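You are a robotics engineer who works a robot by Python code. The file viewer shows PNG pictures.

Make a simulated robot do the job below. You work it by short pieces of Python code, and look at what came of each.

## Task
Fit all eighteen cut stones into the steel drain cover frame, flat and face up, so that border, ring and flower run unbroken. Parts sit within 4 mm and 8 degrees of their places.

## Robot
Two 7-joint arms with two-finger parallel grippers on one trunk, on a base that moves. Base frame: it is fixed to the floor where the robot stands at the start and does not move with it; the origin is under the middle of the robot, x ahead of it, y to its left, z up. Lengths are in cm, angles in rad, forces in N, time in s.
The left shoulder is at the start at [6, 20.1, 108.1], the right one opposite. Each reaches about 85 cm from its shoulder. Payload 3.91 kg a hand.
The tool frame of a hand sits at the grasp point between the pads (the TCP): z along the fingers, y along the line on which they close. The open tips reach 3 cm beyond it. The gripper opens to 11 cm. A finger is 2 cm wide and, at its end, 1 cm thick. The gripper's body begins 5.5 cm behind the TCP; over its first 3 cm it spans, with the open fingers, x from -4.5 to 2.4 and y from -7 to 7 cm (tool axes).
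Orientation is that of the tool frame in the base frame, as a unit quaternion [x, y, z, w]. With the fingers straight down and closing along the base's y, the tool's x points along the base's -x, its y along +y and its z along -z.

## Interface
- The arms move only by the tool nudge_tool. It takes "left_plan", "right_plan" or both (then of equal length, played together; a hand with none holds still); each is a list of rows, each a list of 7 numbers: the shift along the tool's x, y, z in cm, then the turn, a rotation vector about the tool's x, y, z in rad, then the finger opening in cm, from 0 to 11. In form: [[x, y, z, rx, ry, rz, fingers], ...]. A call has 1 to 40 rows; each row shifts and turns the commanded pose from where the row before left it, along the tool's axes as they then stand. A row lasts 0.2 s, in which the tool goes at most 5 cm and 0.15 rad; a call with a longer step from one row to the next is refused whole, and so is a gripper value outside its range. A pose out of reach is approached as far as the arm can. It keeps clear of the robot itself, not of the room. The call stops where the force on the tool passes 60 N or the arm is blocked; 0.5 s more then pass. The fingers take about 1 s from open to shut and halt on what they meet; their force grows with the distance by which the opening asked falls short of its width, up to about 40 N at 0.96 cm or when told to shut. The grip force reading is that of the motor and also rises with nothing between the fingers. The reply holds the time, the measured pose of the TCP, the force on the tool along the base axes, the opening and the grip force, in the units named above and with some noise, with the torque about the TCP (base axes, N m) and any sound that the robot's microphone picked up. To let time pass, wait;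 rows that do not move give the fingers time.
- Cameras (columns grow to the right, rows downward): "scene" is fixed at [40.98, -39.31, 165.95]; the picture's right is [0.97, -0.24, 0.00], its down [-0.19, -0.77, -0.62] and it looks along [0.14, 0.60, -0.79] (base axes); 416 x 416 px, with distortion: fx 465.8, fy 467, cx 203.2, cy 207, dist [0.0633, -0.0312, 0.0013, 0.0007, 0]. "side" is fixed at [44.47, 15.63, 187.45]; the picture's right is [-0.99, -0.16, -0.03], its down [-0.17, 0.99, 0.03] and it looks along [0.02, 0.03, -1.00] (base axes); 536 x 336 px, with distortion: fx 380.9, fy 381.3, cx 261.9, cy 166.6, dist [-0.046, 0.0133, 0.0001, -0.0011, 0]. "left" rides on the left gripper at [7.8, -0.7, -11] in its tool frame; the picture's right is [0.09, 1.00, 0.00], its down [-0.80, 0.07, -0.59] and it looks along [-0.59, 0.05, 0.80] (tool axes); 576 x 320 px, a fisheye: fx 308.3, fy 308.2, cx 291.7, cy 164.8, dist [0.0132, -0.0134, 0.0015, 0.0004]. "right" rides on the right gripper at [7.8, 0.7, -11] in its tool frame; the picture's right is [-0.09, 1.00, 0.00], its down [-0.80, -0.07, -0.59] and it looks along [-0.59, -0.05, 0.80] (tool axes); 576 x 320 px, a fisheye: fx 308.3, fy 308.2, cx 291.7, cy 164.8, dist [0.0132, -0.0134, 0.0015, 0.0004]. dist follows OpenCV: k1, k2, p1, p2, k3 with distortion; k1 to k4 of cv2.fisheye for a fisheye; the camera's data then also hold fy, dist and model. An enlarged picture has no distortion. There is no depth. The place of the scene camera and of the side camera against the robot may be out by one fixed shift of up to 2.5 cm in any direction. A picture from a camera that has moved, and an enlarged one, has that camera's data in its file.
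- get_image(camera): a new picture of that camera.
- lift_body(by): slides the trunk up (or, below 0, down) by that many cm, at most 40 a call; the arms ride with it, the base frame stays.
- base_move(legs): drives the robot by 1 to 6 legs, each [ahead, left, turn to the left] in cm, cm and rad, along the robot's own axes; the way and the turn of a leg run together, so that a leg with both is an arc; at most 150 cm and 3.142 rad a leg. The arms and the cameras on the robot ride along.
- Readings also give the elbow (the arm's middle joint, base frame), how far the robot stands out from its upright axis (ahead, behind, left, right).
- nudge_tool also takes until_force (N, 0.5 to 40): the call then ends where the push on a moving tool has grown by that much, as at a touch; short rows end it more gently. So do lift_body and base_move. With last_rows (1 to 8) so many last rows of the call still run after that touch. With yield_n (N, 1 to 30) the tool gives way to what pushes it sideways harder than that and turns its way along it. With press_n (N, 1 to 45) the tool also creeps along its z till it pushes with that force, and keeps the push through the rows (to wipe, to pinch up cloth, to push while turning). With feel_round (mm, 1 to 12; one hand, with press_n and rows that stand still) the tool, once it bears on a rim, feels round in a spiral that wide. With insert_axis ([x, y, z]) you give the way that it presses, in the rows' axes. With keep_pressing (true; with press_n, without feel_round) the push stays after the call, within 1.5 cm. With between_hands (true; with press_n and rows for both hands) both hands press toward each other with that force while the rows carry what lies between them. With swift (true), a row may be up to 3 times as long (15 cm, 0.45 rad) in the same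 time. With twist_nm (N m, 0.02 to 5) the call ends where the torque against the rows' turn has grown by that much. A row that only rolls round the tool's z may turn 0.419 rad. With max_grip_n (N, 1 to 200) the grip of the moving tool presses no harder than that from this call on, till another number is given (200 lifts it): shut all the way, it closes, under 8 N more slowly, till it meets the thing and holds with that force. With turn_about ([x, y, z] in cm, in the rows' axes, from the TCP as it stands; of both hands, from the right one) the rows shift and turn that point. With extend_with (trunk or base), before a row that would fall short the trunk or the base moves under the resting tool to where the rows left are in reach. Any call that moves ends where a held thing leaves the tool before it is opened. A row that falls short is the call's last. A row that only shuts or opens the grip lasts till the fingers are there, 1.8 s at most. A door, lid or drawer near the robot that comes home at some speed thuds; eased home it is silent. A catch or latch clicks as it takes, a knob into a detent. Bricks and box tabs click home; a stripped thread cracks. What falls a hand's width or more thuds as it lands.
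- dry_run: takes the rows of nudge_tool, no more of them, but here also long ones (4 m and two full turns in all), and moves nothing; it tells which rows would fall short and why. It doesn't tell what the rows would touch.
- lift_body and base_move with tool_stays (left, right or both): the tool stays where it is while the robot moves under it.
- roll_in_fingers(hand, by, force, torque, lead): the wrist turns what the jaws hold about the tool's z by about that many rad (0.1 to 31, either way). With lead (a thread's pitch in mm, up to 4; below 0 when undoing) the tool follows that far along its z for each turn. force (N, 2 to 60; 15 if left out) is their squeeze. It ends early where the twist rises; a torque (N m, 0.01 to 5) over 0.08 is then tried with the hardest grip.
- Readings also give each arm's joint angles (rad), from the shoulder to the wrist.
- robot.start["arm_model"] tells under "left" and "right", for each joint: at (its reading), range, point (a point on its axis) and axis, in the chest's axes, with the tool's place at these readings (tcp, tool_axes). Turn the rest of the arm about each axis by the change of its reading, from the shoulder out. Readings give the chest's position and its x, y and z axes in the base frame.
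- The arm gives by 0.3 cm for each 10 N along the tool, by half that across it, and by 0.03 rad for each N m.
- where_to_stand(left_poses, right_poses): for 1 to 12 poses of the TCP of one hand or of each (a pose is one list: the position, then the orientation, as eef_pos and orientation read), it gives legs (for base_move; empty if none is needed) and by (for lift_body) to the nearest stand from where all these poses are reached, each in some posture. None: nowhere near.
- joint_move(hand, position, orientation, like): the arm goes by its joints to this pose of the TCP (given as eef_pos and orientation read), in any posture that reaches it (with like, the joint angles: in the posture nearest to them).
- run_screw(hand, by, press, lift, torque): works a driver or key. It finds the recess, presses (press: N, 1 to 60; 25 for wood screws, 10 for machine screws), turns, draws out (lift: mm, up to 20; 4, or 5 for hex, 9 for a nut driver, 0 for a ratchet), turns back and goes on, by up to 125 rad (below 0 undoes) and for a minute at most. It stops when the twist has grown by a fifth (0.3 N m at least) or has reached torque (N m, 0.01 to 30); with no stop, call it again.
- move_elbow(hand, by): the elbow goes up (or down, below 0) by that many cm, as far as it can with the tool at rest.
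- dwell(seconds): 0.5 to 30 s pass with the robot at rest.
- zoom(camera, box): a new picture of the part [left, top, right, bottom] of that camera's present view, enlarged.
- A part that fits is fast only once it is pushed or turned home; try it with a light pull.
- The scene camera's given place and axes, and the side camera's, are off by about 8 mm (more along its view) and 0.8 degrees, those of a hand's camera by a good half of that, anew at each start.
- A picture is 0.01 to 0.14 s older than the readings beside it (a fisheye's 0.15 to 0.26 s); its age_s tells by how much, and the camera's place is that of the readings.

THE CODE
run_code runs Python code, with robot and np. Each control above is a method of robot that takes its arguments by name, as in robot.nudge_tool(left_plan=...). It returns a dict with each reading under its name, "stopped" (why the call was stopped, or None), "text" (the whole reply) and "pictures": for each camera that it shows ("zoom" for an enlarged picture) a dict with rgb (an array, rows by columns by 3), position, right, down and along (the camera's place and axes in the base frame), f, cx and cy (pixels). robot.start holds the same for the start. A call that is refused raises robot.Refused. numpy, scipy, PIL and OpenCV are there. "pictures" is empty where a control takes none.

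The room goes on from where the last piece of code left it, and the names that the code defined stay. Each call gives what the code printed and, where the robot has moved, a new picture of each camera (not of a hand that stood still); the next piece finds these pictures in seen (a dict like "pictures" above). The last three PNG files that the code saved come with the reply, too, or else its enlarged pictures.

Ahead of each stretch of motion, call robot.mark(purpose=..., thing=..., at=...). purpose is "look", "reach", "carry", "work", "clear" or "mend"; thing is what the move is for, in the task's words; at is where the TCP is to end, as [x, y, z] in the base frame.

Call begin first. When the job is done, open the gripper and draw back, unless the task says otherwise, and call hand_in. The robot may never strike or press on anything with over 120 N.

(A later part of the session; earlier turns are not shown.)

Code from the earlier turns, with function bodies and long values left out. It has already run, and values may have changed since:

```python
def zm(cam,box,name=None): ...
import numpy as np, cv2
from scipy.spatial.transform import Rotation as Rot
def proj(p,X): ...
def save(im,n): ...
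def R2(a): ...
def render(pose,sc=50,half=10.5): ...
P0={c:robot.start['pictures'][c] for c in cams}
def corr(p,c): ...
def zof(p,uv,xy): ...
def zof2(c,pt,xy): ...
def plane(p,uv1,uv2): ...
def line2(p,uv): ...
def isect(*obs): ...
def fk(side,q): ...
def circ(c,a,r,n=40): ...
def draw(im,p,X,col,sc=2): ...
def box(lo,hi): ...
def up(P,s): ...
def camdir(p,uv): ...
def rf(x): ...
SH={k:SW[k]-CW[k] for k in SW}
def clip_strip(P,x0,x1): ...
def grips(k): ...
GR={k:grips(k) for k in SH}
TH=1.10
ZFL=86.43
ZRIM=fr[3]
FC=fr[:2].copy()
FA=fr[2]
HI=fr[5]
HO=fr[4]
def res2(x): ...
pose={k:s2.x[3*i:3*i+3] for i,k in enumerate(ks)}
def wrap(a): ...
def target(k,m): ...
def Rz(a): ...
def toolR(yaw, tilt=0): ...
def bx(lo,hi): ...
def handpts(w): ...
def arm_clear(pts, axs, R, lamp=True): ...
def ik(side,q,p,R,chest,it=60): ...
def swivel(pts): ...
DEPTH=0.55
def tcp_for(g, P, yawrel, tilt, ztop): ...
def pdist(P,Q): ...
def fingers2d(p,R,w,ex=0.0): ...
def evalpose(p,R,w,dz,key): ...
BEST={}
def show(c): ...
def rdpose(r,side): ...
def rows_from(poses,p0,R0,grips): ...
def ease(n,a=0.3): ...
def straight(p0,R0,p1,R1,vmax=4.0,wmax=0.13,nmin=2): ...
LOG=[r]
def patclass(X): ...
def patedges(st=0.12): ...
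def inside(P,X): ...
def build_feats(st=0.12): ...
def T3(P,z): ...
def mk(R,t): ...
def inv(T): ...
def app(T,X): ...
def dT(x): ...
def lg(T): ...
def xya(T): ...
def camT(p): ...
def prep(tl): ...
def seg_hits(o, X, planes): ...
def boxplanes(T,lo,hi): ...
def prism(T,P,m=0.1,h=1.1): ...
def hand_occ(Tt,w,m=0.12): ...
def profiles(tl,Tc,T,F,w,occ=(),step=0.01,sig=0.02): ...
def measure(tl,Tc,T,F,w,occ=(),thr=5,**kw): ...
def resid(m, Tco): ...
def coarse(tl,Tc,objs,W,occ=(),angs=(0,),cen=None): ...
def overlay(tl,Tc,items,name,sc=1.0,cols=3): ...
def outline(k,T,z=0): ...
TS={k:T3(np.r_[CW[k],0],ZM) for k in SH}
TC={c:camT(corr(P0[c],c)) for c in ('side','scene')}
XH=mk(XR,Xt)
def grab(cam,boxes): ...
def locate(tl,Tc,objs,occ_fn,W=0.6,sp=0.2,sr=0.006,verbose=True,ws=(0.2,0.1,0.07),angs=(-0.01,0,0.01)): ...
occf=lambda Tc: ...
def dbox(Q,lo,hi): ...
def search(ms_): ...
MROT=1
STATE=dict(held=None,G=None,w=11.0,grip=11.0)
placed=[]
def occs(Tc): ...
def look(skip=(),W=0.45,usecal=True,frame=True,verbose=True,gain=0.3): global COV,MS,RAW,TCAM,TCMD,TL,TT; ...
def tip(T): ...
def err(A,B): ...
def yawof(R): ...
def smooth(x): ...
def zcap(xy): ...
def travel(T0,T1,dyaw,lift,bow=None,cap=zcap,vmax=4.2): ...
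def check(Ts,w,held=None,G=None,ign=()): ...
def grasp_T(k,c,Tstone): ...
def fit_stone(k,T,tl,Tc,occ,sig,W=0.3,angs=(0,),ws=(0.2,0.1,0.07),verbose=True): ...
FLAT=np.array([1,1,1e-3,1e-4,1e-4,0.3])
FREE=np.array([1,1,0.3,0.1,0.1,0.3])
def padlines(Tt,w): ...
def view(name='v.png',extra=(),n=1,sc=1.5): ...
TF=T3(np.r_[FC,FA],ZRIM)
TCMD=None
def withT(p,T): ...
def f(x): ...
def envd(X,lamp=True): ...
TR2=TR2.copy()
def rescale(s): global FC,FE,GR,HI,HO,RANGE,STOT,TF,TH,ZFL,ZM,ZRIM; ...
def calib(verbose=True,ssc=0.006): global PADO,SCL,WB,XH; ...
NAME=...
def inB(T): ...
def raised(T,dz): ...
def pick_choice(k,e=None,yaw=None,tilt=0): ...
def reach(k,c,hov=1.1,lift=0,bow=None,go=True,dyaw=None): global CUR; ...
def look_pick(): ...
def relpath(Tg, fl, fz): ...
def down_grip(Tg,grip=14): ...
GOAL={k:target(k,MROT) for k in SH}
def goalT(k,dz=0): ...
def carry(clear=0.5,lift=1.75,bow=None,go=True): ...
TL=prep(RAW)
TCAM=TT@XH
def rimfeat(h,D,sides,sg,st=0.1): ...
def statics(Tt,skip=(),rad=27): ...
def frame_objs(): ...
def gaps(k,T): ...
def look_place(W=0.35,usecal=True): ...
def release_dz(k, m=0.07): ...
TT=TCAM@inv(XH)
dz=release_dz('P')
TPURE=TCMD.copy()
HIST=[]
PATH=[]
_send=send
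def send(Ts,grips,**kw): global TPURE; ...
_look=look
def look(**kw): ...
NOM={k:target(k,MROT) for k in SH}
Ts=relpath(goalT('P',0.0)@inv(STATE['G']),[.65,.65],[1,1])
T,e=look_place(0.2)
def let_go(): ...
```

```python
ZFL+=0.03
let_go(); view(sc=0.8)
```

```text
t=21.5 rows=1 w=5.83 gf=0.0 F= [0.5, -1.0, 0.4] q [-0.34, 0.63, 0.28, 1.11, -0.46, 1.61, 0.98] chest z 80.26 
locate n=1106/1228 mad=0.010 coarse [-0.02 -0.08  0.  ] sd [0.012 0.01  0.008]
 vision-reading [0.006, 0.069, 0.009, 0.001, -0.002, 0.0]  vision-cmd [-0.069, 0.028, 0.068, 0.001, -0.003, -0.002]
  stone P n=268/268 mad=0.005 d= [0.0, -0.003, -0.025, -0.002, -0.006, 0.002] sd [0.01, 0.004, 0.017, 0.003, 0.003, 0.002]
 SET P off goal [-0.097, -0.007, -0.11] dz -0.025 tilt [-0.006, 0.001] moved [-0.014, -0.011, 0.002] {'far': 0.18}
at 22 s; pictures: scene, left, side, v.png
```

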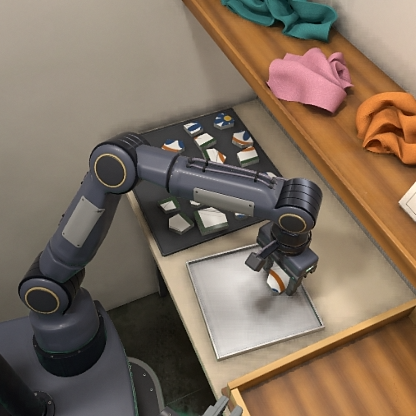

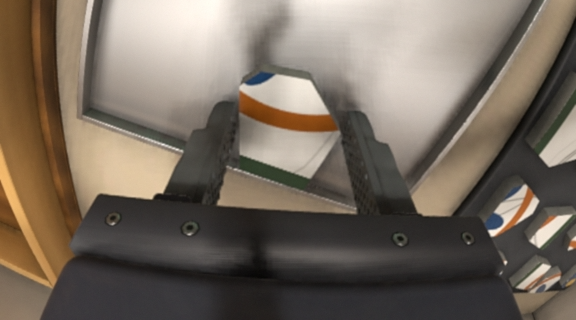

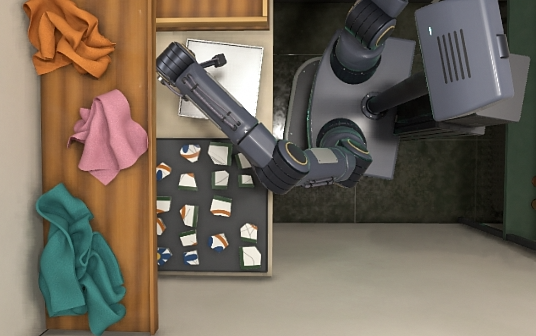

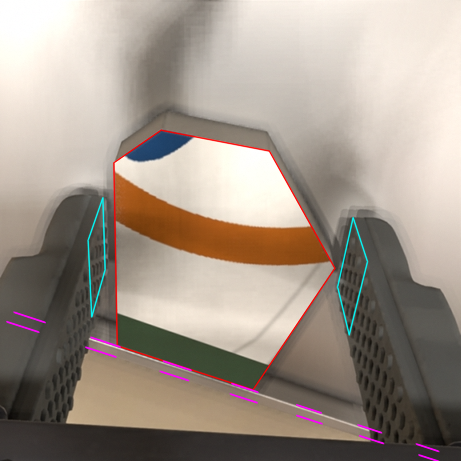

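```python
search([1])
def under(k,c):
    Tt=goalT(k)@inv(inv(grasp_T(k,c,TS[k]))@TS[k]); out=set()
    for w in (c['g']['w'],c['g']['w']+0.7):
        for F in fingers2d(Tt[:3,3],Tt[:3,:3],w,0.05):
            out|={l for l in SH if l!=k and pdist(F,outline(l,goalT(l))[:,:2])<0.15}
            if np.abs((F-FC)@R2(FA)).max()>HI-0.15: out.add('#')
    return ''.join(sorted(out))
for k in GR:
    if k in placed: continue
    seen_e=set()
    for c in BEST[1][k]:
        if c['g']['e'] in seen_e: continue
        seen_e.add(c['g']['e']); print(k,show(c),'| under',under(k,c),'al %.0f cx %.2f'%(c['g']['al'],c['g']['cx']))
save(cv2.resize(np.rot90(render({k:pose[k] for k in pose},sc=40,half=10.5),1).copy(),None,fx=.7,fy=.7),'a.png')
```

```text
m 1 total 19.9
A e5v q0.93 w4.9 tilt  5 yaw   56>-148 q7 0.4>-1.9 wall1.7 sh 2.5>4.0 dr10.2 blk  | under BIJ al -17 cx -0.18
B e1v q0.89 w4.6 tilt  0 yaw   98>   0 q7 1.3>0.7 wall8.7 sh 1.9>7.4 dr13.6 blk  | under EGR al -28 cx -0.38
B e4v q0.85 w4.7 tilt  0 yaw  126>  28 q7 1.8>1.2 wall8.6 sh 1.8>7.3 dr13.2 blk  | under AER al -20 cx 0.56
B e3v q0.82 w5.1 tilt  0 yaw    1> -96 q7 -0.4>-1.0 wall8.5 sh 1.7>7.8 dr14.0 blk C | under AJO al -15 cx -0.66
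C e1e q0.90 w4.7 tilt  0 yaw   90>  84 q7 1.3>2.3 wall15.0 sh 1.9>8.0 dr6.0 blk  | under FN al 2 cx 0.00
C e3e q0.90 w4.7 tilt  0 yaw   92>  86 q7 1.3>2.4 wall15.0 sh 1.9>8.0 dr6.1 blk  | under FN al 2 cx 0.00
C e4v q0.64 w4.6 tilt  0 yaw   24>  18 q7 0.1>1.2 wall14.4 sh 2.1>6.8 dr4.9 blk B | under #DF al -15 cx 1.33
D e1v q0.91 w5.7 tilt  0 yaw  -62> -90 q7 -1.1>-0.7 wall18.8 sh 1.7>8.3 dr9.0 blk  | under ACIKN al -30 cx -0.01
D e5e q0.67 w3.5 tilt  0 yaw   41>  13 q7 0.7>1.1 wall18.9 sh 1.7>8.2 dr7.4 blk  | under CE al 6 cx 0.00
D e2e q0.67 w3.5 tilt  0 yaw   46>  18 q7 0.8>1.1 wall18.9 sh 1.7>8.2 dr7.3 blk  | under CE al 6 cx 0.00
D e0v q0.58 w5.2 tilt  0 yaw  -13> -41 q7 -0.3>0.1 wall18.9 sh 1.7>8.2 dr7.4 blk  | under ACEN al -15 cx 0.39
E e0e q0.77 w3.8 tilt  9 yaw  106>  96 q7 1.3>2.5 wall2.4 sh 3.0>8.6 dr8.2 blk  | under AK al 4 cx 0.00
E e2e q0.77 w3.8 tilt  9 yaw  110>  99 q7 1.4>2.6 wall2.3 sh 3.0>8.4 dr8.2 blk  | under AK al 4 cx 0.00
F e3e q0.63 w3.9 tilt  0 yaw   17>  -3 q7 -0.2>0.7 wall5.5 sh 2.6>4.5 dr4.8 blk G | under #I al 6 cx 0.00
F e1e q0.63 w3.9 tilt  0 yaw   24>   3 q7 -0.0>0.8 wall5.2 sh 2.6>4.5 dr4.8 blk G | under #I al 6 cx 0.00
G e3v q0.78 w4.9 tilt  0 yaw   93>   3 q7 1.4>0.6 wall13.1 sh 2.6>5.6 dr16.7 blk  | under #BJ al -28 cx -0.86
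G e2e q0.54 w5.7 tilt  0 yaw    3> -87 q7 -0.2>-1.0 wall11.7 sh 2.6>4.9 dr18.2 blk F | under MR al 7 cx 0.00
G e4e q0.45 w5.7 tilt  0 yaw   -4> -94 q7 -0.3>-1.1 wall11.6 sh 2.7>4.9 dr18.4 blk F | under JMR al 7 cx -0.40
H e3v q0.66 w4.6 tilt  0 yaw    5> -87 q7 0.1>-0.9 wall15.5 sh 2.7>2.2 dr9.5 blk  | under #AIP al -10 cx -1.27
H e2v q0.71 w5.1 tilt  0 yaw  114>  22 q7 1.9>1.0 wall15.6 sh 2.6>2.1 dr6.5 blk  | under #LP al -27 cx 1.08
H e0v q0.44 w5.3 tilt  0 yaw   86>  -6 q7 1.4>0.5 wall15.4 sh 2.6>2.1 dr6.6 blk  | under #LP al -27 cx -1.53
I e2v q0.90 w4.7 tilt  0 yaw   11>-148 q7 0.4>-1.9 wall17.1 sh 2.7>3.8 dr6.5 blk  | under AFL al -21 cx 0.33
I e4v q0.87 w5.1 tilt  0 yaw   83> -77 q7 1.6>-0.6 wall17.3 sh 2.6>4.2 dr8.3 blk  | under CDH al -14 cx 0.51
J e4v q0.97 w5.1 tilt  0 yaw  158> -16 q7 2.3>0.3 wall4.6 sh 6.2>3.9 dr13.3 blk  | under AGM al -34 cx 0.10
J e2v q0.91 w5.2 tilt  0 yaw  124> -51 q7 1.7>-0.3 wall5.2 sh 5.9>4.2 dr14.0 blk  | under ABM al -31 cx -0.35
J e0v q0.90 w5.5 tilt  0 yaw   92> -82 q7 1.1>-0.8 wall4.8 sh 6.2>3.9 dr14.4 blk  | under ABMP al -31 cx -0.22
J e1v q0.88 w4.8 tilt  0 yaw   25>-149 q7 -0.1>-2.0 wall3.8 sh 5.9>4.1 dr12.5 blk  | under AGP al -26 cx -0.38
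J e3v q0.45 w5.0 tilt  0 yaw   51>-123 q7 0.4>-1.6 wall4.2 sh 5.8>4.3 dr13.0 blk  | under ABGP al -26 cx 0.87
K e1v q0.64 w5.2 tilt  0 yaw   -3> -87 q7 -0.2>-0.6 wall13.8 sh 6.1>12.4 dr10.4 blk  | under #DE al -7 cx -1.33
K e4e q0.61 w5.1 tilt  0 yaw    3> -81 q7 -0.1>-0.5 wall13.7 sh 7.1>12.4 dr11.5 blk  | under #E al 7 cx 0.00
K e2v q0.57 w5.5 tilt  0 yaw   95>  11 q7 1.4>1.0 wall13.4 sh 6.9>11.1 dr9.8 blk  | under BDNO al -9 cx 1.41
K e0e q0.49 w5.4 tilt  0 yaw   86>   2 q7 1.3>0.9 wall13.7 sh 7.2>12.3 dr9.9 blk  | under NO al 9 cx 0.00
L e1e q0.56 w5.0 tilt  0 yaw   16> -80 q7 0.3>-0.7 wall14.0 sh 6.7>2.4 dr6.0 blk  | under #F al 7 cx 0.00
L e4e q0.56 w5.0 tilt  0 yaw    9> -87 q7 0.2>-0.9 wall14.0 sh 6.6>2.4 dr5.7 blk M | under #F al 7 cx 0.00
L e3e q0.48 w4.6 tilt  0 yaw   90>  -6 q7 1.6>0.6 wall14.0 sh 6.6>2.4 dr4.6 blk  | under #H al 9 cx 0.00
L e0e q0.48 w4.6 tilt  0 yaw   99>   3 q7 1.8>0.7 wall14.0 sh 6.7>2.4 dr4.7 blk  | under #H al 9 cx 0.00
L e2v q0.46 w6.2 tilt  0 yaw  -31>-127 q7 -0.5>-1.5 wall14.1 sh 6.2>2.5 dr4.6 blk M | under #FI al -40 cx -0.12
M e2v q0.92 w6.4 tilt  0 yaw  -85>  93 q7 -1.2>2.1 wall14.9 sh 6.5>2.2 dr13.5 blk R | under #GJ al -8 cx 0.22
M e4v q0.85 w6.9 tilt  0 yaw  131> -51 q7 2.6>-0.4 wall14.9 sh 6.8>2.1 dr17.0 blk  | under #J al -36 cx 0.56
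M e1e q0.92 w5.9 tilt -9 yaw    5>-177 q7 0.3>-2.6 wall15.8 sh 4.6>3.5 dr15.5 blk L | under #P al 1 cx 0.00
M e3e q0.92 w5.9 tilt-13 yaw    4>-178 q7 0.3>-2.6 wall16.3 sh 4.1>4.5 dr15.6 blk  | under #P al 1 cx 0.00
M e0e q0.46 w6.4 tilt  0 yaw  -93>  85 q7 -1.4>1.9 wall14.9 sh 6.6>2.2 dr13.9 blk R | under #GJ al 8 cx 0.35
N e0v q0.79 w5.8 tilt  0 yaw  104> -87 q7 1.2>-0.6 wall1.8 sh 13.5>12.4 dr7.8 blk  | under #CD al -7 cx 0.79
N e3e q0.57 w5.8 tilt  5 yaw   97> -94 q7 1.1>-0.7 wall1.9 sh 13.6>12.2 dr7.5 blk  | under #C al 7 cx 0.00
O e3e q0.62 w4.5 tilt  0 yaw  -83>  11 q7 -1.9>0.9 wall2.4 sh 13.2>12.1 dr14.5 blk  | under KQ al 6 cx 0.00
O e0e q0.62 w4.5 tilt  0 yaw  -76>  17 q7 -1.8>1.1 wall2.4 sh 13.4>12.1 dr14.1 blk  | under KQ al 6 cx 0.00
O e2e q0.43 w4.9 tilt  0 yaw  -10>  84 q7 -0.6>2.2 wall6.7 sh 13.3>12.1 dr12.6 blk N | under #B al 9 cx 0.00
O e4e q0.43 w4.9 tilt  0 yaw   -0>  93 q7 -0.4>2.4 wall7.1 sh 13.4>11.9 dr12.6 blk N | under #B al 9 cx 0.00
O e1v q0.60 w5.8 tilt-13 yaw -129> -36 q7 -2.6>0.2 wall5.3 sh 15.2>9.5 dr12.9 blk N | under #KQR al -47 cx -0.25
Q e2v q0.73 w4.0 tilt  0 yaw  -65>  17 q7 -1.1>1.0 wall13.2 sh 12.6>13.3 dr18.2 blk  | under #O al -14 cx 1.06
Q e1e q0.63 w3.3 tilt  0 yaw    5>  87 q7 0.1>2.1 wall13.2 sh 12.5>12.3 dr15.7 blk  | under #R al 6 cx 0.00
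Q e3e q0.63 w3.3 tilt  0 yaw   11>  93 q7 0.2>2.3 wall13.2 sh 12.5>12.2 dr15.7 blk  | under #R al 6 cx 0.00
R e0v q0.85 w4.8 tilt  0 yaw  -63>   3 q7 -0.9>0.7 wall13.2 sh 12.4>9.3 dr17.2 blk M | under #BO al -25 cx -0.52
R e3v q0.83 w5.4 tilt  0 yaw -102> -36 q7 -1.5>-0.0 wall13.3 sh 11.9>8.5 dr17.5 blk M | under #BGO al -38 cx -0.35
R e2v q0.62 w5.0 tilt  0 yaw  -38>  28 q7 -0.4>1.1 wall13.2 sh 12.3>9.5 dr17.3 blk Q | under #BOQ al -25 cx 0.80
R e4e q0.58 w4.4 tilt  0 yaw   20>  86 q7 0.6>2.1 wall13.3 sh 12.0>8.8 dr15.1 blk  | under GQ al 7 cx 0.00
R e1e q0.58 w4.4 tilt  0 yaw   27>  93 q7 0.7>2.2 wall13.3 sh 12.1>8.9 dr15.2 blk Q | under GQ al 7 cx 0.00
at 22 s; pictures: a.png
```

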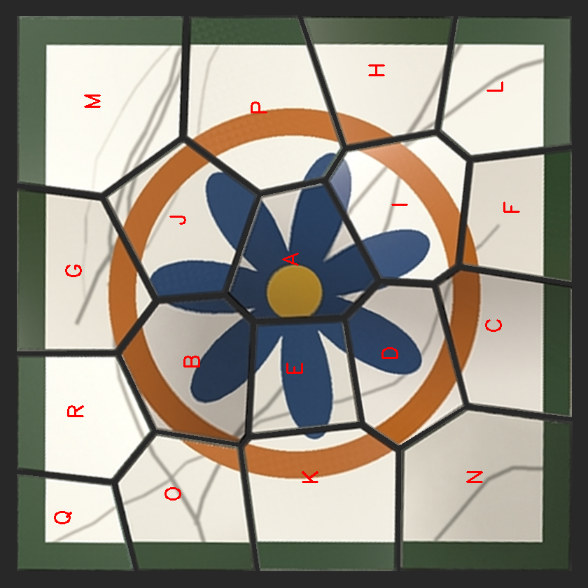

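```python
def unwrap_to(y,ref): return y+2*np.pi*np.round((ref-y)/(2*np.pi))
def cur_yaw(): return unwrap_to(yawof(TCMD[:3,:3]),LOG[-1]['left_joint angles'][6]-(0.8 if TCMD[1,3]<12 else -0.2))
def reach(k,c,hov=1.1,bow=None,go=True):
    global CUR
    CUR=(k,c); T1=raised(grasp_T(k,c,TS[k]),DEPTH+hov); w=c['g']['w']+0.9
    lift=max(0.6,88.75-tip(TCMD)[2]); y0=cur_yaw()
    Ts=travel(TCMD,T1,unwrap_to(c['yr'],0.2)-y0,lift,bow); Ts.append(Ts[-1]); n=len(Ts)
    g=[STATE['grip']]*4+[w]*(n-4)
    res,low=check(Ts[3:],w)
    if not go: return
    assert res[0]>0.8 and res[1]>0.9 and res[2]>1 and res[3]>0.05 and res[4]>-0.1 and low[0]>0.4 and n<=40
    robot.mark(purpose='reach',thing=NAME[k],at=inB(grasp_T(k,c,TS[k])))
    send(Ts,g)
def fixed_view():
    # placed stones as the overhead camera sees them
    tl=prep(grab('side',[(175,30,264,86),(175,72,264,128),(182,50,271,106)])); out={}
    for k in placed:
        T,info=fit_stone(k,TS[k],tl,TC['side'],[],FLAT,W=0,ws=(0.15,0.08,0.06),verbose=False)
        if info and info['n']>0.6*info['nvis']: e=xya(T)-xya(TS[k]); out[k]=np.round([e[0],e[1],np.degrees(wrap(e[2]))],2).tolist()
    print(' overhead-minus-model',out); return tl
def down_grip(Tg,grip=14,gain=0.7):
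    k,c=CUR; w=STATE['grip']
    Ts=relpath(Tg,np.array([.7,1,1,1,1])*gain,[.2,.6,.9,1,1]); send(Ts,[w]*5)
    look(W=0.2,verbose=False); e=err(Tg,TT); print(' at grasp',np.round(e,3).tolist())
    assert abs(e[2])<0.17 and np.linalg.norm(e[:2])<0.25
    send([TCMD],[0],max_grip_n=grip)
    STATE['held']=k; STATE['G']=inv(TT)@TS[k]; look(W=0.2,usecal=False,verbose=False)
    T,info=fit_stone(k,TS[k],TL,TCAM,hand_occ(TT,STATE['w']),np.array([1,1,0.03,0.01,0.01,0.3]),W=0.3,angs=np.arange(-0.09,0.1,0.03))
    STATE['G']=inv(TT)@T; STATE['G0']=STATE['G'].copy(); print(' depth %.3f  stone w %.2f'%(T[2,3]-tip(TT)[2],c['g']['w']))
    assert abs(STATE['w']-c['g']['w'])<0.3 and info['mad']<0.02
reach('M',pick_choice('M',4,131)); Tg=look_pick(); tl=fixed_view(); calib(); TT=TCAM@inv(XH)
view(extra=[(X,(255,255,0)) for X,_ in padlines(Tg,STATE['w'])],sc=1)
```

```text
check wall 15.7 shelf 2.3 drawer 10.0 jlim 0.34 ikerr -0.01 stones 1.10 M q_end [-0.3, 0.15, -0.07, 1.53, -0.33, 1.54, 2.54]
 t=26.4 rows=22 w=7.83 gf=0.0 F= [-0.3, -0.3, -0.2] q [-0.3, 0.16, -0.06, 1.52, -0.32, 1.55, 2.54] chest z 80.07 
locate n=1513/1526 mad=0.008 coarse [-0.15 -0.06  0.  ] sd [0.007 0.009 0.006]
 vision-reading [0.134, 0.092, -0.072, 0.001, 0.0, 0.001]  vision-cmd [0.009, -0.109, -0.014, -0.008, 0.001, 0.002]
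  stone M n=259/259 mad=0.005 d= [-0.008, 0.004, 0.0, -0.0, 0.0, 0.003] sd [0.003, 0.003, 0.001, 0.0, 0.0, 0.001]
 to grasp [-0.015, 0.113, -1.636, 0.008, -0.001, 0.002]
 overhead-minus-model {'P': [0.01, 0.0, 0.06]}
calib X [0.0005, 0.079, 0.0965, -0.0039, -0.0139, 0.001] W [0.792, -0.254, -0.987, -0.004] pad 0.966 0.069 scale -0.0014 rms 0.49 n=9 sd [0.026 0.021 0.041 0.002]
at 26 s; pictures: scene, left, side, v.png
```

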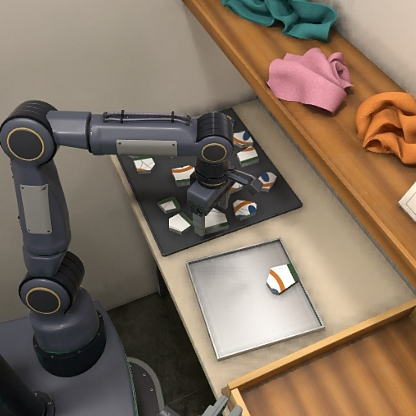

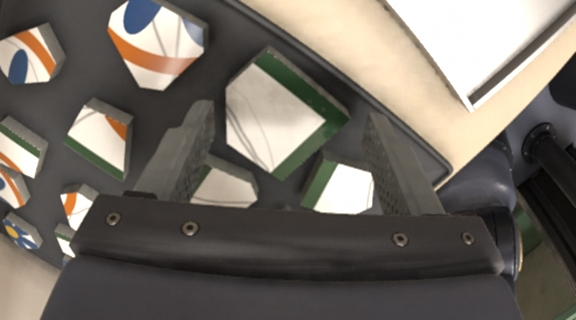

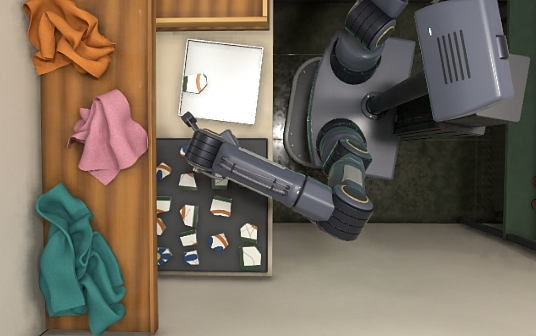

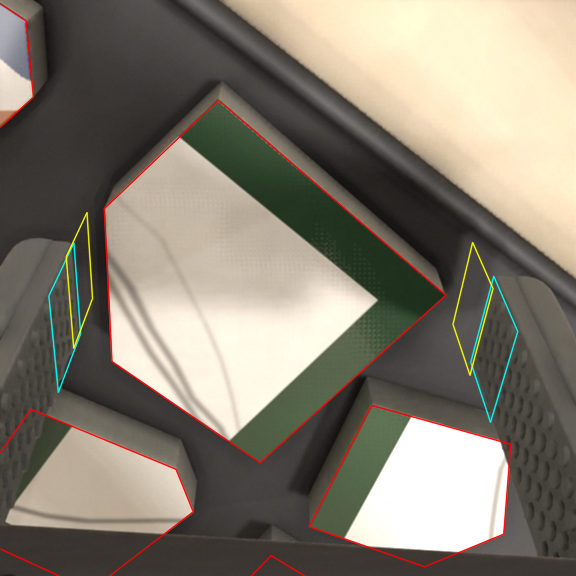

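```python
def mingap(k,P):
    Pl=SH[k]@R2(P[2]).T+P[:2]; Q=(Pl-FC)@R2(FA)
    return min([HI-np.abs(Q).max()+0.02]+[pdist(Pl,outline(l,TS[l])[:,:2]) for l in placed if l!=k and np.linalg.norm(TS[l][:2,3]-P[:2])<9])
def entry(k):
    from scipy.optimize import minimize
    f=lambda d:-min(mingap(k,GOAL[k]+np.r_[d,0]),0.24)+0.12*np.linalg.norm(d)
    g=np.arange(-0.3,0.31,0.05); d=min(([a,b] for a in g for b in g),key=lambda d:f(np.array(d))); d=minimize(f,d,method='Nelder-Mead',options=dict(xatol=2e-3,fatol=1e-3,initial_simplex=np.array(d)+[[0,0],[.03,0],[0,.03]])).x
    P=GOAL[k]+np.r_[d,0]; print(' entry offset',np.round(d,2),'gap %.2f (at goal %.2f)'%(mingap(k,P),mingap(k,GOAL[k]))); return P
def carry(clear=0.35,lift=1.75,bow=None,go=True):
    global ENT
    k,c=CUR; G=STATE['G']; ENT=entry(k); T1=T3(ENT,ZFL+2*TH+clear)@inv(G)
    y0=cur_yaw(); y1=unwrap_to(yawof(T1[:3,:3]),-0.8)
    Ts=travel(TCMD,raised(T1,0.45),y1-y0,lift,bow)+[raised(T1,0.15),T1,T1]
    res,low=check(Ts[3:],STATE['w'],k,G); print(' yaw %.0f>%.0f rows %d'%(np.degrees(y0),np.degrees(y1),len(Ts)))
    if not go: return
    assert res[0]>0.8 and res[1]>0.9 and res[2]>1 and res[3]>0.05 and res[4]>-0.1 and low[0]>0.25 and len(Ts)<=40
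    robot.mark(purpose='carry',thing=NAME[k],at=inB(goalT(k)@inv(G)))
    send(Ts,[0]*len(Ts))
Tg=grasp_T('M',CUR[1],TS['M']); down_grip(Tg); carry(); T,e=look_place(); print('off entry',xya(T)-ENT,'dz',release_dz('M')); view(sc=1)
```

```text
t=27.5 rows=5 w=7.83 gf=0.1 F= [-0.5, 0.7, -0.6] q [-0.3, 0.16, -0.07, 1.57, -0.33, 1.49, 2.54] chest z 80.07 
 at grasp [-0.055, 0.152, -0.024, -0.002, 0.0, 0.003]
 t=29.2 rows=1 w=6.89 gf=12.1 F= [0.7, 0.5, 1.0] q [-0.3, 0.16, -0.07, 1.57, -0.33, 1.5, 2.54] chest z 80.07 
  stone M n=228/230 mad=0.003 d= [0.03, 0.028, 0.011, -0.002, 0.007, 0.0] sd [0.007, 0.008, 0.017, 0.002, 0.004, 0.001]
 depth 0.658  stone w 6.93
 entry offset [-0.04 -0.04] gap 0.15 (at goal 0.11)
 check wall 15.7 shelf 1.8 drawer 17.2 jlim 0.32 ikerr -0.01 stones 0.35 P q_end [-0.15, 0.57, 0.41, 1.12, -0.51, 1.67, -0.39]
 yaw 131>-51 rows 36
 t=36.5 rows=36 w=6.89 gf=11.7 F= [-0.1, 0.4, -0.7] q [-0.14, 0.57, 0.42, 1.11, -0.51, 1.68, -0.39] chest z 80.08 
locate n=519/593 mad=0.004 coarse [0.01 0.04 0.  ] sd [0.019 0.019 0.016]
 vision-reading [0.027, 0.014, 0.071, 0.001, -0.001, 0.0]  vision-cmd [0.073, 0.025, 0.078, -0.003, -0.001, 0.006]
  stone M n=201/230 mad=0.006 d= [-0.003, 0.002, 0.001, 0.0, -0.001, 0.0] sd [0.007, 0.007, 0.016, 0.003, 0.004, 0.002]
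 off goal [0.035, -0.014, 0.33] above floor 1.559 tilt [0.0, 0.003] tip-top 0.895 gaps {'P': 0.17, 'far': 0.04, 'left': 0.09}
off entry [0.075 0.028 0.006] dz 0.5464665633645751
at 37 s; pictures: scene, left, side, v.png
```

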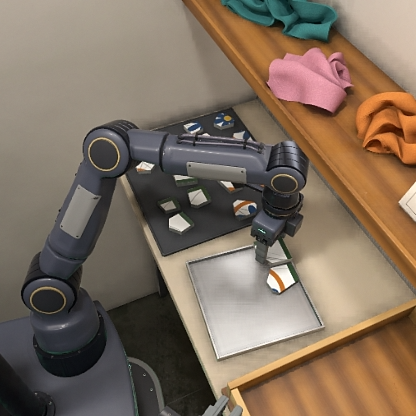

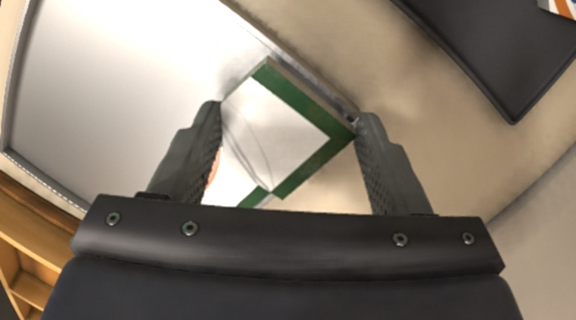

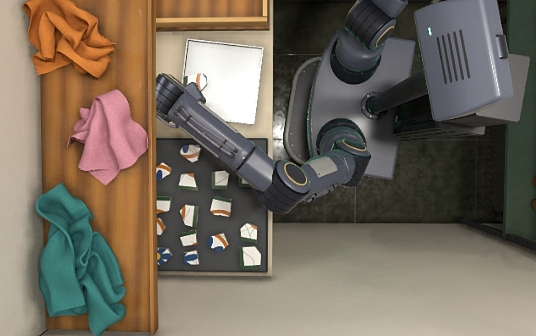

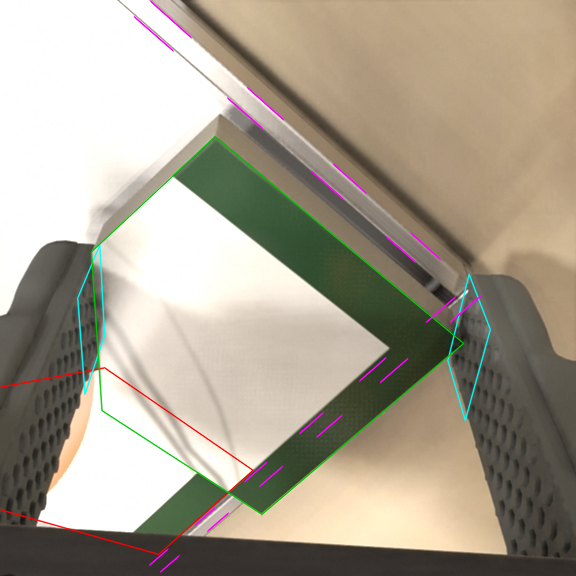

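```python
Rch=Rz(0.010)
def jac(q):
    t,R,pts,axs=fk('left',q); tp=t+3*R[:,2]
    return np.vstack([Rch@np.cross(axs,tp-pts).T,Rch@axs.T])
Wt=np.array([1,1,1,20,20,20.])
def jdelta(q,e):
    J=jac(q)*Wt[:,None]; return np.linalg.pinv(J)@(e*Wt)
def analyse(i0=0):
    prev=None
    for h in HIST[i0:]:
        q=np.array(h['r']['left_joint angles']); Tt=h['TC']@inv(XH); e=err(Tt,h['pure'])
        t,R,_,_=fk('left',q); ef=err(Tt,mk(Rch@R,Rch@t+[15.7,-6,h['r']['chest position'][2]+1]))
        s=''
        if prev is not None and h['n']>prev['n']:
            P=[prev['pure']]+[T for p in PATH[prev['n']:h['n']] for T in p]; s=np.round(1e3*jdelta(q,err(P[-1],P[max(0,len(P)-4)]))).astype(int).tolist()
        print(h['n'],'e',np.round(e[:3],2),np.round(1e3*e[3:],1),'| vis-fk',np.round(ef[:3],2),np.round(1e3*ef[3:],1),'| dq',np.round(1e3*jdelta(q,e),1),'last',s); prev=h
analyse()
```

```text
0 e [-0.04  0.07  0.09] [ 0.2  0.2 -1.5] | vis-fk [ 0.14  0.06 -0.25] [2.2 3.4 0.1] | dq [ 0.5 -2.   0.4 -0.4  0.1  2.4 -2.4] last 
1 e [-0.09  0.07  0.12] [ 0.3 -1.1 -3.8] | vis-fk [ 0.2   0.07 -0.2 ] [0.7 1.9 1.2] | dq [ 0.4 -4.2  1.   2.4 -0.3  1.2 -3.6] last [0, 2, -1, -3, 1, 1, 1]
2 e [-0.09  0.05  0.1 ] [ 0.4 -2.8 -2.6] | vis-fk [ 0.17  0.05 -0.15] [0.9 1.2 0.5] | dq [-0.1 -5.2  0.8  5.  -0.9 -1.5 -1.4] last [0, 0, 0, 0, 0, 0, 0]
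3 e [-0.02 -0.06  0.03] [-7.3 -0.7  0.1] | vis-fk [ 0.15  0.02 -0.19] [-0.9  2.3  0.4] | dq [ 1.9 -1.8 -0.3 -0.1  6.7 -1.4 -2.8] last [5, -11, -10, 9, -1, -3, 48]
4 e [ 0.03 -0.19  0.06] [-3.1 -1.1 -2.8] | vis-fk [ 0.11  0.03 -0.05] [-0.6  2.5  2.4] | dq [-1.8  1.   1.9 -1.7  2.8 -0.1  0.3] last [4, 1, -2, 18, -1, -21, 0]
5 e [ 0.12 -0.13 -0.06] [-0.4  2.4 -3.2] | vis-fk [ 0.24  0.11 -0.11] [0.5 0.5 0.7] | dq [-0.4  6.   0.8 -3.8  1.3  0.6 -1.4] last [0, 0, 0, 0, 0, 0, 0]
6 e [ 0.09 -0.07  0.11] [-4.7 -1.   3.6] | vis-fk [ 0.2   0.03 -0.12] [-0.3 -1.9 -0.1] | dq [-0.3  1.6  0.5 -6.3  2.7  1.2  2. ] last [5, -1, -1, 15, 0, -14, 2]
at 37 s; pictures: none, as the robot has not moved
```

```python
def insert(gain=0.7,dzx=0.0,thr=5,togoal=1.0):
    k,c=CUR; G=STATE['G']; T=TT@G; dz=release_dz(k)+dzx; now=xya(T)
    d=ENT-now; d[2]=wrap(d[2]); P1=now+gain*d; sh=GOAL[k]-ENT
    z0=T[2,3]; z1=ZFL+TH+dz; zin=ZFL+TH+0.85
    tl_=Rot.from_rotvec(np.r_[np.cross(T[:3,2],[0,0,1])[:2]*0.7,0]).as_matrix()
    def pose_(P,z,f=1): 
        R=Rz(wrap(P[2]-now[2]))@(tl_ if f else np.eye(3))@T[:3,:3]; return TCMD@inv(TT)@mk(R,np.r_[P[:2],z])@inv(G)
    Ts=[pose_(P1,z0-0.08)]
    zs=[z0-0.08+(z1-z0+0.08)*f for f in ([.2,.5,.8,1,1] if z0-z1<1.2 else [.15,.38,.62,.85,1,1])]
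    for i,z in enumerate(zs): Ts.append(pose_(P1+sh*togoal*(np.clip((zin-z)/max(zin-z1,0.1),0,1) if i<len(zs)-1 else 1),z))
    r=send(Ts,[0]*len(Ts),until_force=thr); return look_place(0.25)
T,e=insert(0.75); view(sc=1)
```

```text
t=37.9 rows=6 w=6.89 gf=12.1 F= [-1.8, -0.2, 0.7] q [-0.14, 0.56, 0.41, 1.14, -0.52, 1.65, -0.39] chest z 80.09 
locate n=523/597 mad=0.005 coarse [ 0.02 -0.04  0.  ] sd [0.016 0.017 0.015]
 vision-reading [-0.032, 0.048, -0.015, -0.0, -0.001, 0.0]  vision-cmd [-0.078, -0.009, 0.124, -0.003, 0.0, 0.001]
  stone M n=201/230 mad=0.006 d= [-0.001, -0.001, 0.001, 0.003, -0.003, -0.001] sd [0.006, 0.007, 0.016, 0.004, 0.004, 0.002]
 off goal [-0.115, -0.018, -0.162] above floor 0.617 tilt [0.004, 0.005] tip-top -0.046 gaps {'P': 0.18, 'far': 0.2, 'left': 0.1}
at 38 s; pictures: scene, left, side, v.png
```

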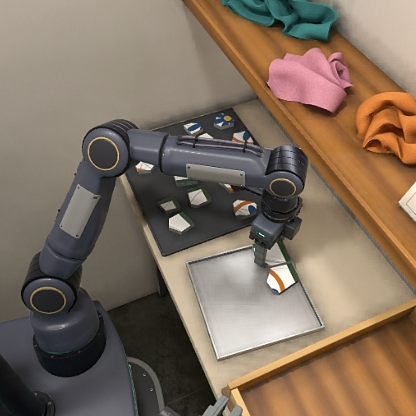

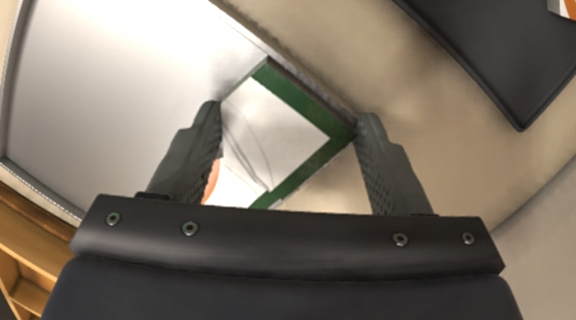

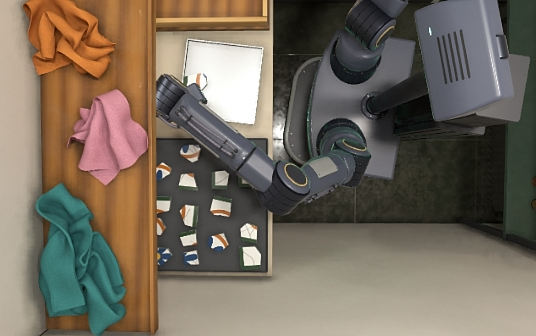

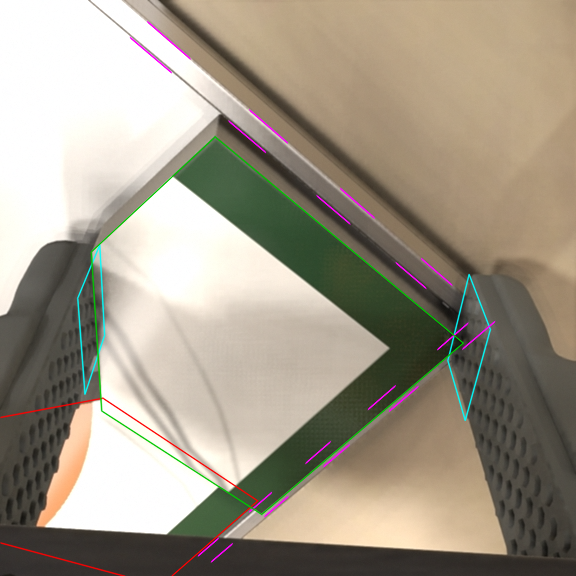

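```python
def trim(gain=0.7,thr=5):
    k,c=CUR; Tg=goalT(k,release_dz(k))@inv(STATE['G'])
    Ts=relpath(Tg,[gain,gain],[gain,gain]); send(Ts,[0]*2,until_force=thr); return look_place(0.2,usecal=False)
T,e=trim()
if np.linalg.norm(e[:2])<0.09: let_go()
view(sc=1)
```

```text
t=38.5 rows=2 w=6.89 gf=11.9 F= [-3.6, 0.7, 4.3] q [-0.14, 0.56, 0.41, 1.14, -0.52, 1.65, -0.39] chest z 80.09 
locate n=522/597 mad=0.004 coarse [ 0.01 -0.05  0.  ] sd [0.016 0.017 0.015]
 vision-reading [-0.032, 0.041, -0.018, 0.0, -0.001, 0.001]  vision-cmd [-0.133, -0.022, 0.126, -0.003, 0.002, -0.001]
  stone M n=202/230 mad=0.006 d= [-0.0, 0.0, 0.002, 0.001, -0.001, -0.0] sd [0.006, 0.007, 0.016, 0.004, 0.004, 0.002]
 off goal [-0.113, -0.02, -0.153] above floor 0.608 tilt [0.003, 0.004] tip-top -0.055 gaps {'P': 0.18, 'far': 0.2, 'left': 0.1}
at 39 s; pictures: scene, side, v.png
```

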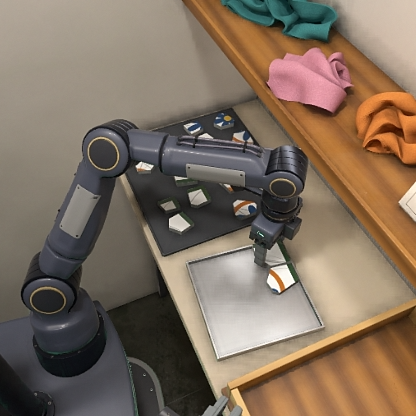

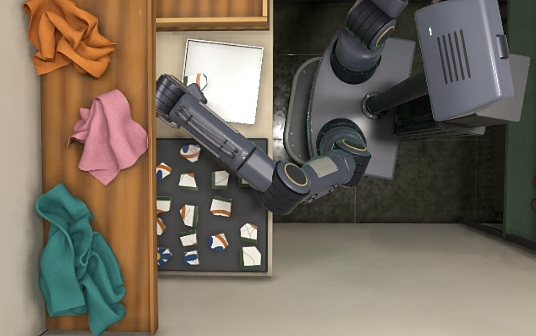

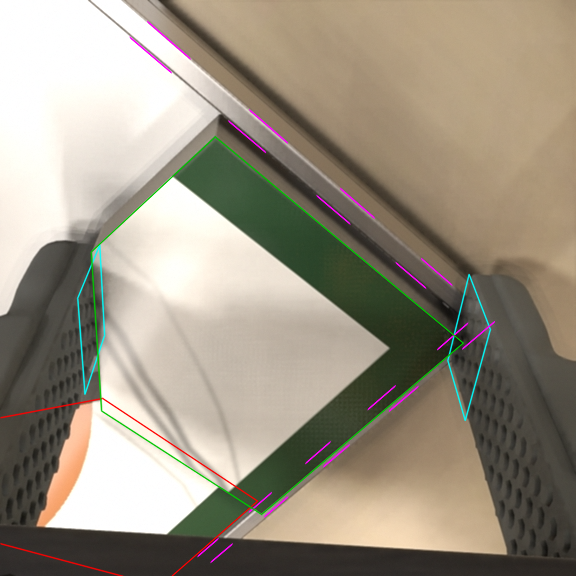

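```python
def side_look(X,name='b.png',half=48,extra=(),sc=1.3):
    p=withT(P0['right'],TR2); uv=proj(p,X)[0]; uv=np.clip(uv,[half,half],[576-half,320-half])
    z=withT(zm('right',[int(uv[0]-half),int(uv[1]-half),int(uv[0]+half),int(uv[1]+half)]),TR2)
    im=cv2.resize(z['rgb'],None,fx=sc,fy=sc,interpolation=cv2.INTER_CUBIC)
    for Y,c in extra: draw(im,z,np.vstack([Y,Y[:1]]),c,sc)
    save(im[::-1,::-1],name)
def scene_look(X,name='a.png',half=35,extra=(),sc=2):
    p=withT(P0['scene'],TC['scene']); uv=proj(p,X)[0]
    z=withT(zm('scene',[int(uv[0]-half),int(uv[1]-half),int(uv[0]+half),int(uv[1]+half)]),TC['scene'])
    im=cv2.resize(z['rgb'],None,fx=sc,fy=sc,interpolation=cv2.INTER_CUBIC)
    for Y,c in extra: draw(im,z,np.vstack([Y,Y[:1]]),c,sc)
    save(im,name)
side_look(tip(TT),sc=1.8); scene_look(tip(TT))
print([pdist(F,outline('P',TS['P'])[:,:2]) for F in fingers2d(TT[:3,3],TT[:3,:3],STATE['w'])],LOG[-1]['left_torque'],LOG[-2]['left_torque'],TT[:3,1])
```

```text
[np.float64(5.456512233828316), np.float64(1.5087172976092766)] [0.08, -0.06, 0.06] [0.07, -0.07, 0.03] [ 0.78   0.626 -0.006]
at 39 s; pictures: b.png, a.png
```

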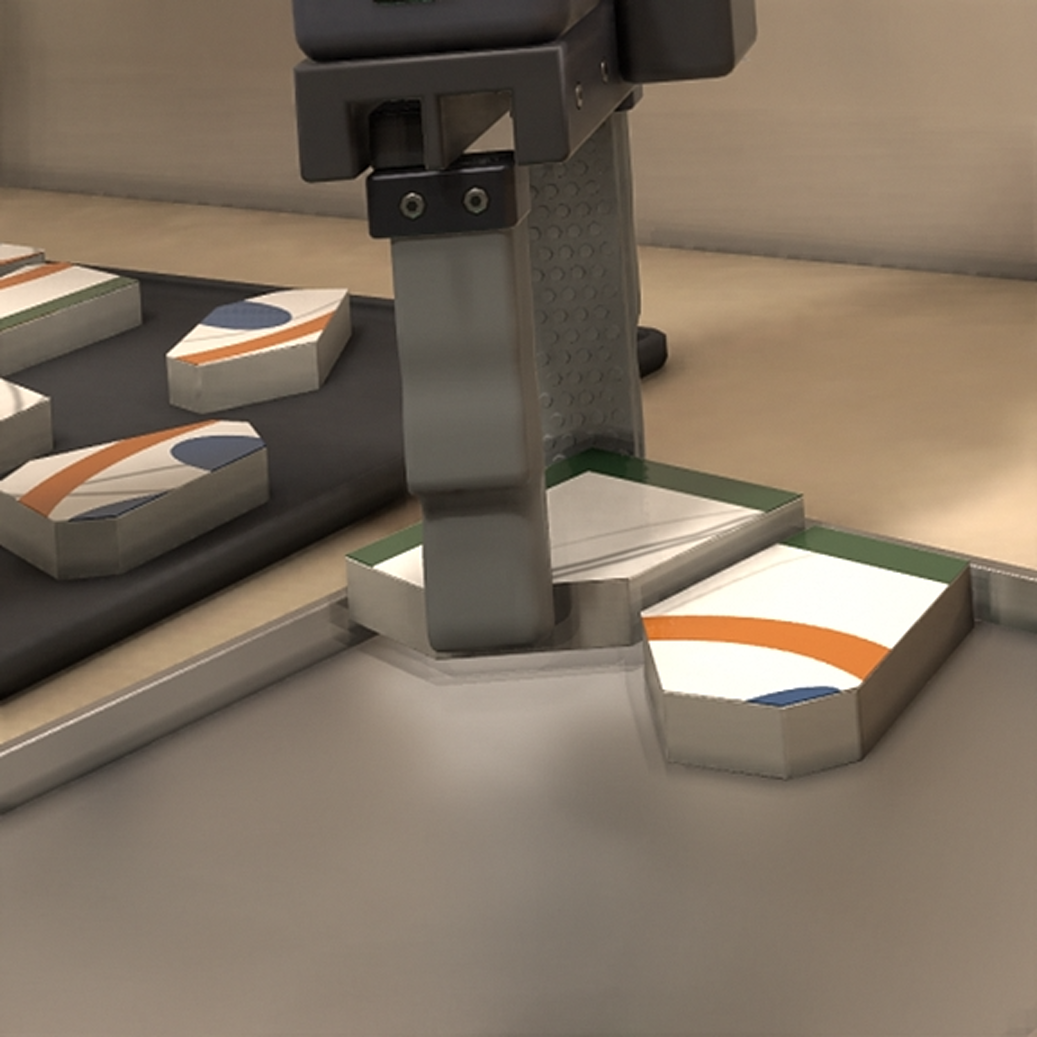

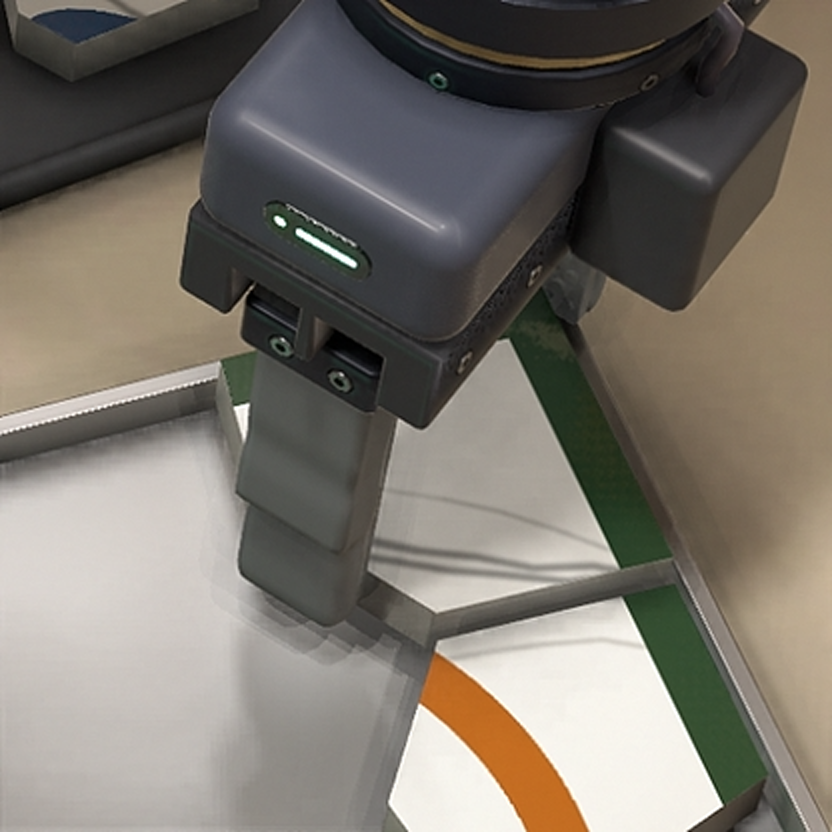

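```python
TIPX=0.14; DEPTH=0.38
def release_dz(k,m=0.07):
    Tt=goalT(k)@inv(STATE['G']); zt=tip(Tt)[2]-abs(Tt[2,0])-TIPX; need=0.03
    for w in (STATE['w'],STATE['w']+0.7):
        for F in fingers2d(Tt[:3,3],Tt[:3,:3],w,0.05):
            for l in placed:
                if pdist(F,outline(l,TS[l])[:,:2])<0.15: need=max(need,ZFL+TH+m-zt)
            if np.abs((F-FC)@R2(FA)).max()>HI-0.15: need=max(need,ZRIM+m-zt)
    return need
T1=raised(TCMD,0.15); send([T1,T1],[0,0]); T,e=look_place(0.2,usecal=False)
if np.linalg.norm(e[:2])<0.1: let_go()
view(sc=1)
```

```text
t=39.0 rows=2 w=6.89 gf=12.1 F= [-2.3, -1.8, 0.9] q [-0.14, 0.57, 0.41, 1.14, -0.52, 1.65, -0.39] chest z 80.08 
locate n=525/600 mad=0.004 coarse [ 0.04 -0.02  0.  ] sd [0.016 0.017 0.015]
 vision-reading [-0.016, 0.06, -0.001, -0.002, 0.0, -0.001]  vision-cmd [-0.06, -0.006, -0.064, 0.001, 0.001, 0.0]
  stone M n=201/230 mad=0.007 d= [-0.0, 0.001, 0.0, -0.0, 0.0, 0.0] sd [0.006, 0.007, 0.016, 0.004, 0.004, 0.002]
 off goal [-0.08, -0.012, -0.082] above floor 0.604 tilt [0.003, 0.0] tip-top -0.057 gaps {'P': 0.18, 'far': 0.17, 'left': 0.1}
 t=39.8 rows=1 w=7.57 gf=0.1 F= [-0.1, 0.6, 1.9] q [-0.14, 0.56, 0.41, 1.15, -0.52, 1.64, -0.39] chest z 80.08 
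locate n=637/755 mad=0.008 coarse [0.04 0.01 0.  ] sd [0.012 0.018 0.013]
 vision-reading [-0.009, 0.041, 0.001, -0.002, 0.001, 0.0]  vision-cmd [0.082, 0.011, -0.123, 0.0, -0.004, 0.001]
  stone M n=251/259 mad=0.007 d= [0.13, 0.015, -0.05, 0.005, 0.003, 0.001] sd [0.007, 0.009, 0.02, 0.003, 0.004, 0.002]
 SET M off goal [0.036, 0.024, -0.043] dz -0.050 tilt [-0.003, 0.005] moved [0.116, 0.036, 0.001] {'P': 0.22, 'far': 0.05, 'left': 0.07}
at 40 s; pictures: scene, left, side, v.png
```

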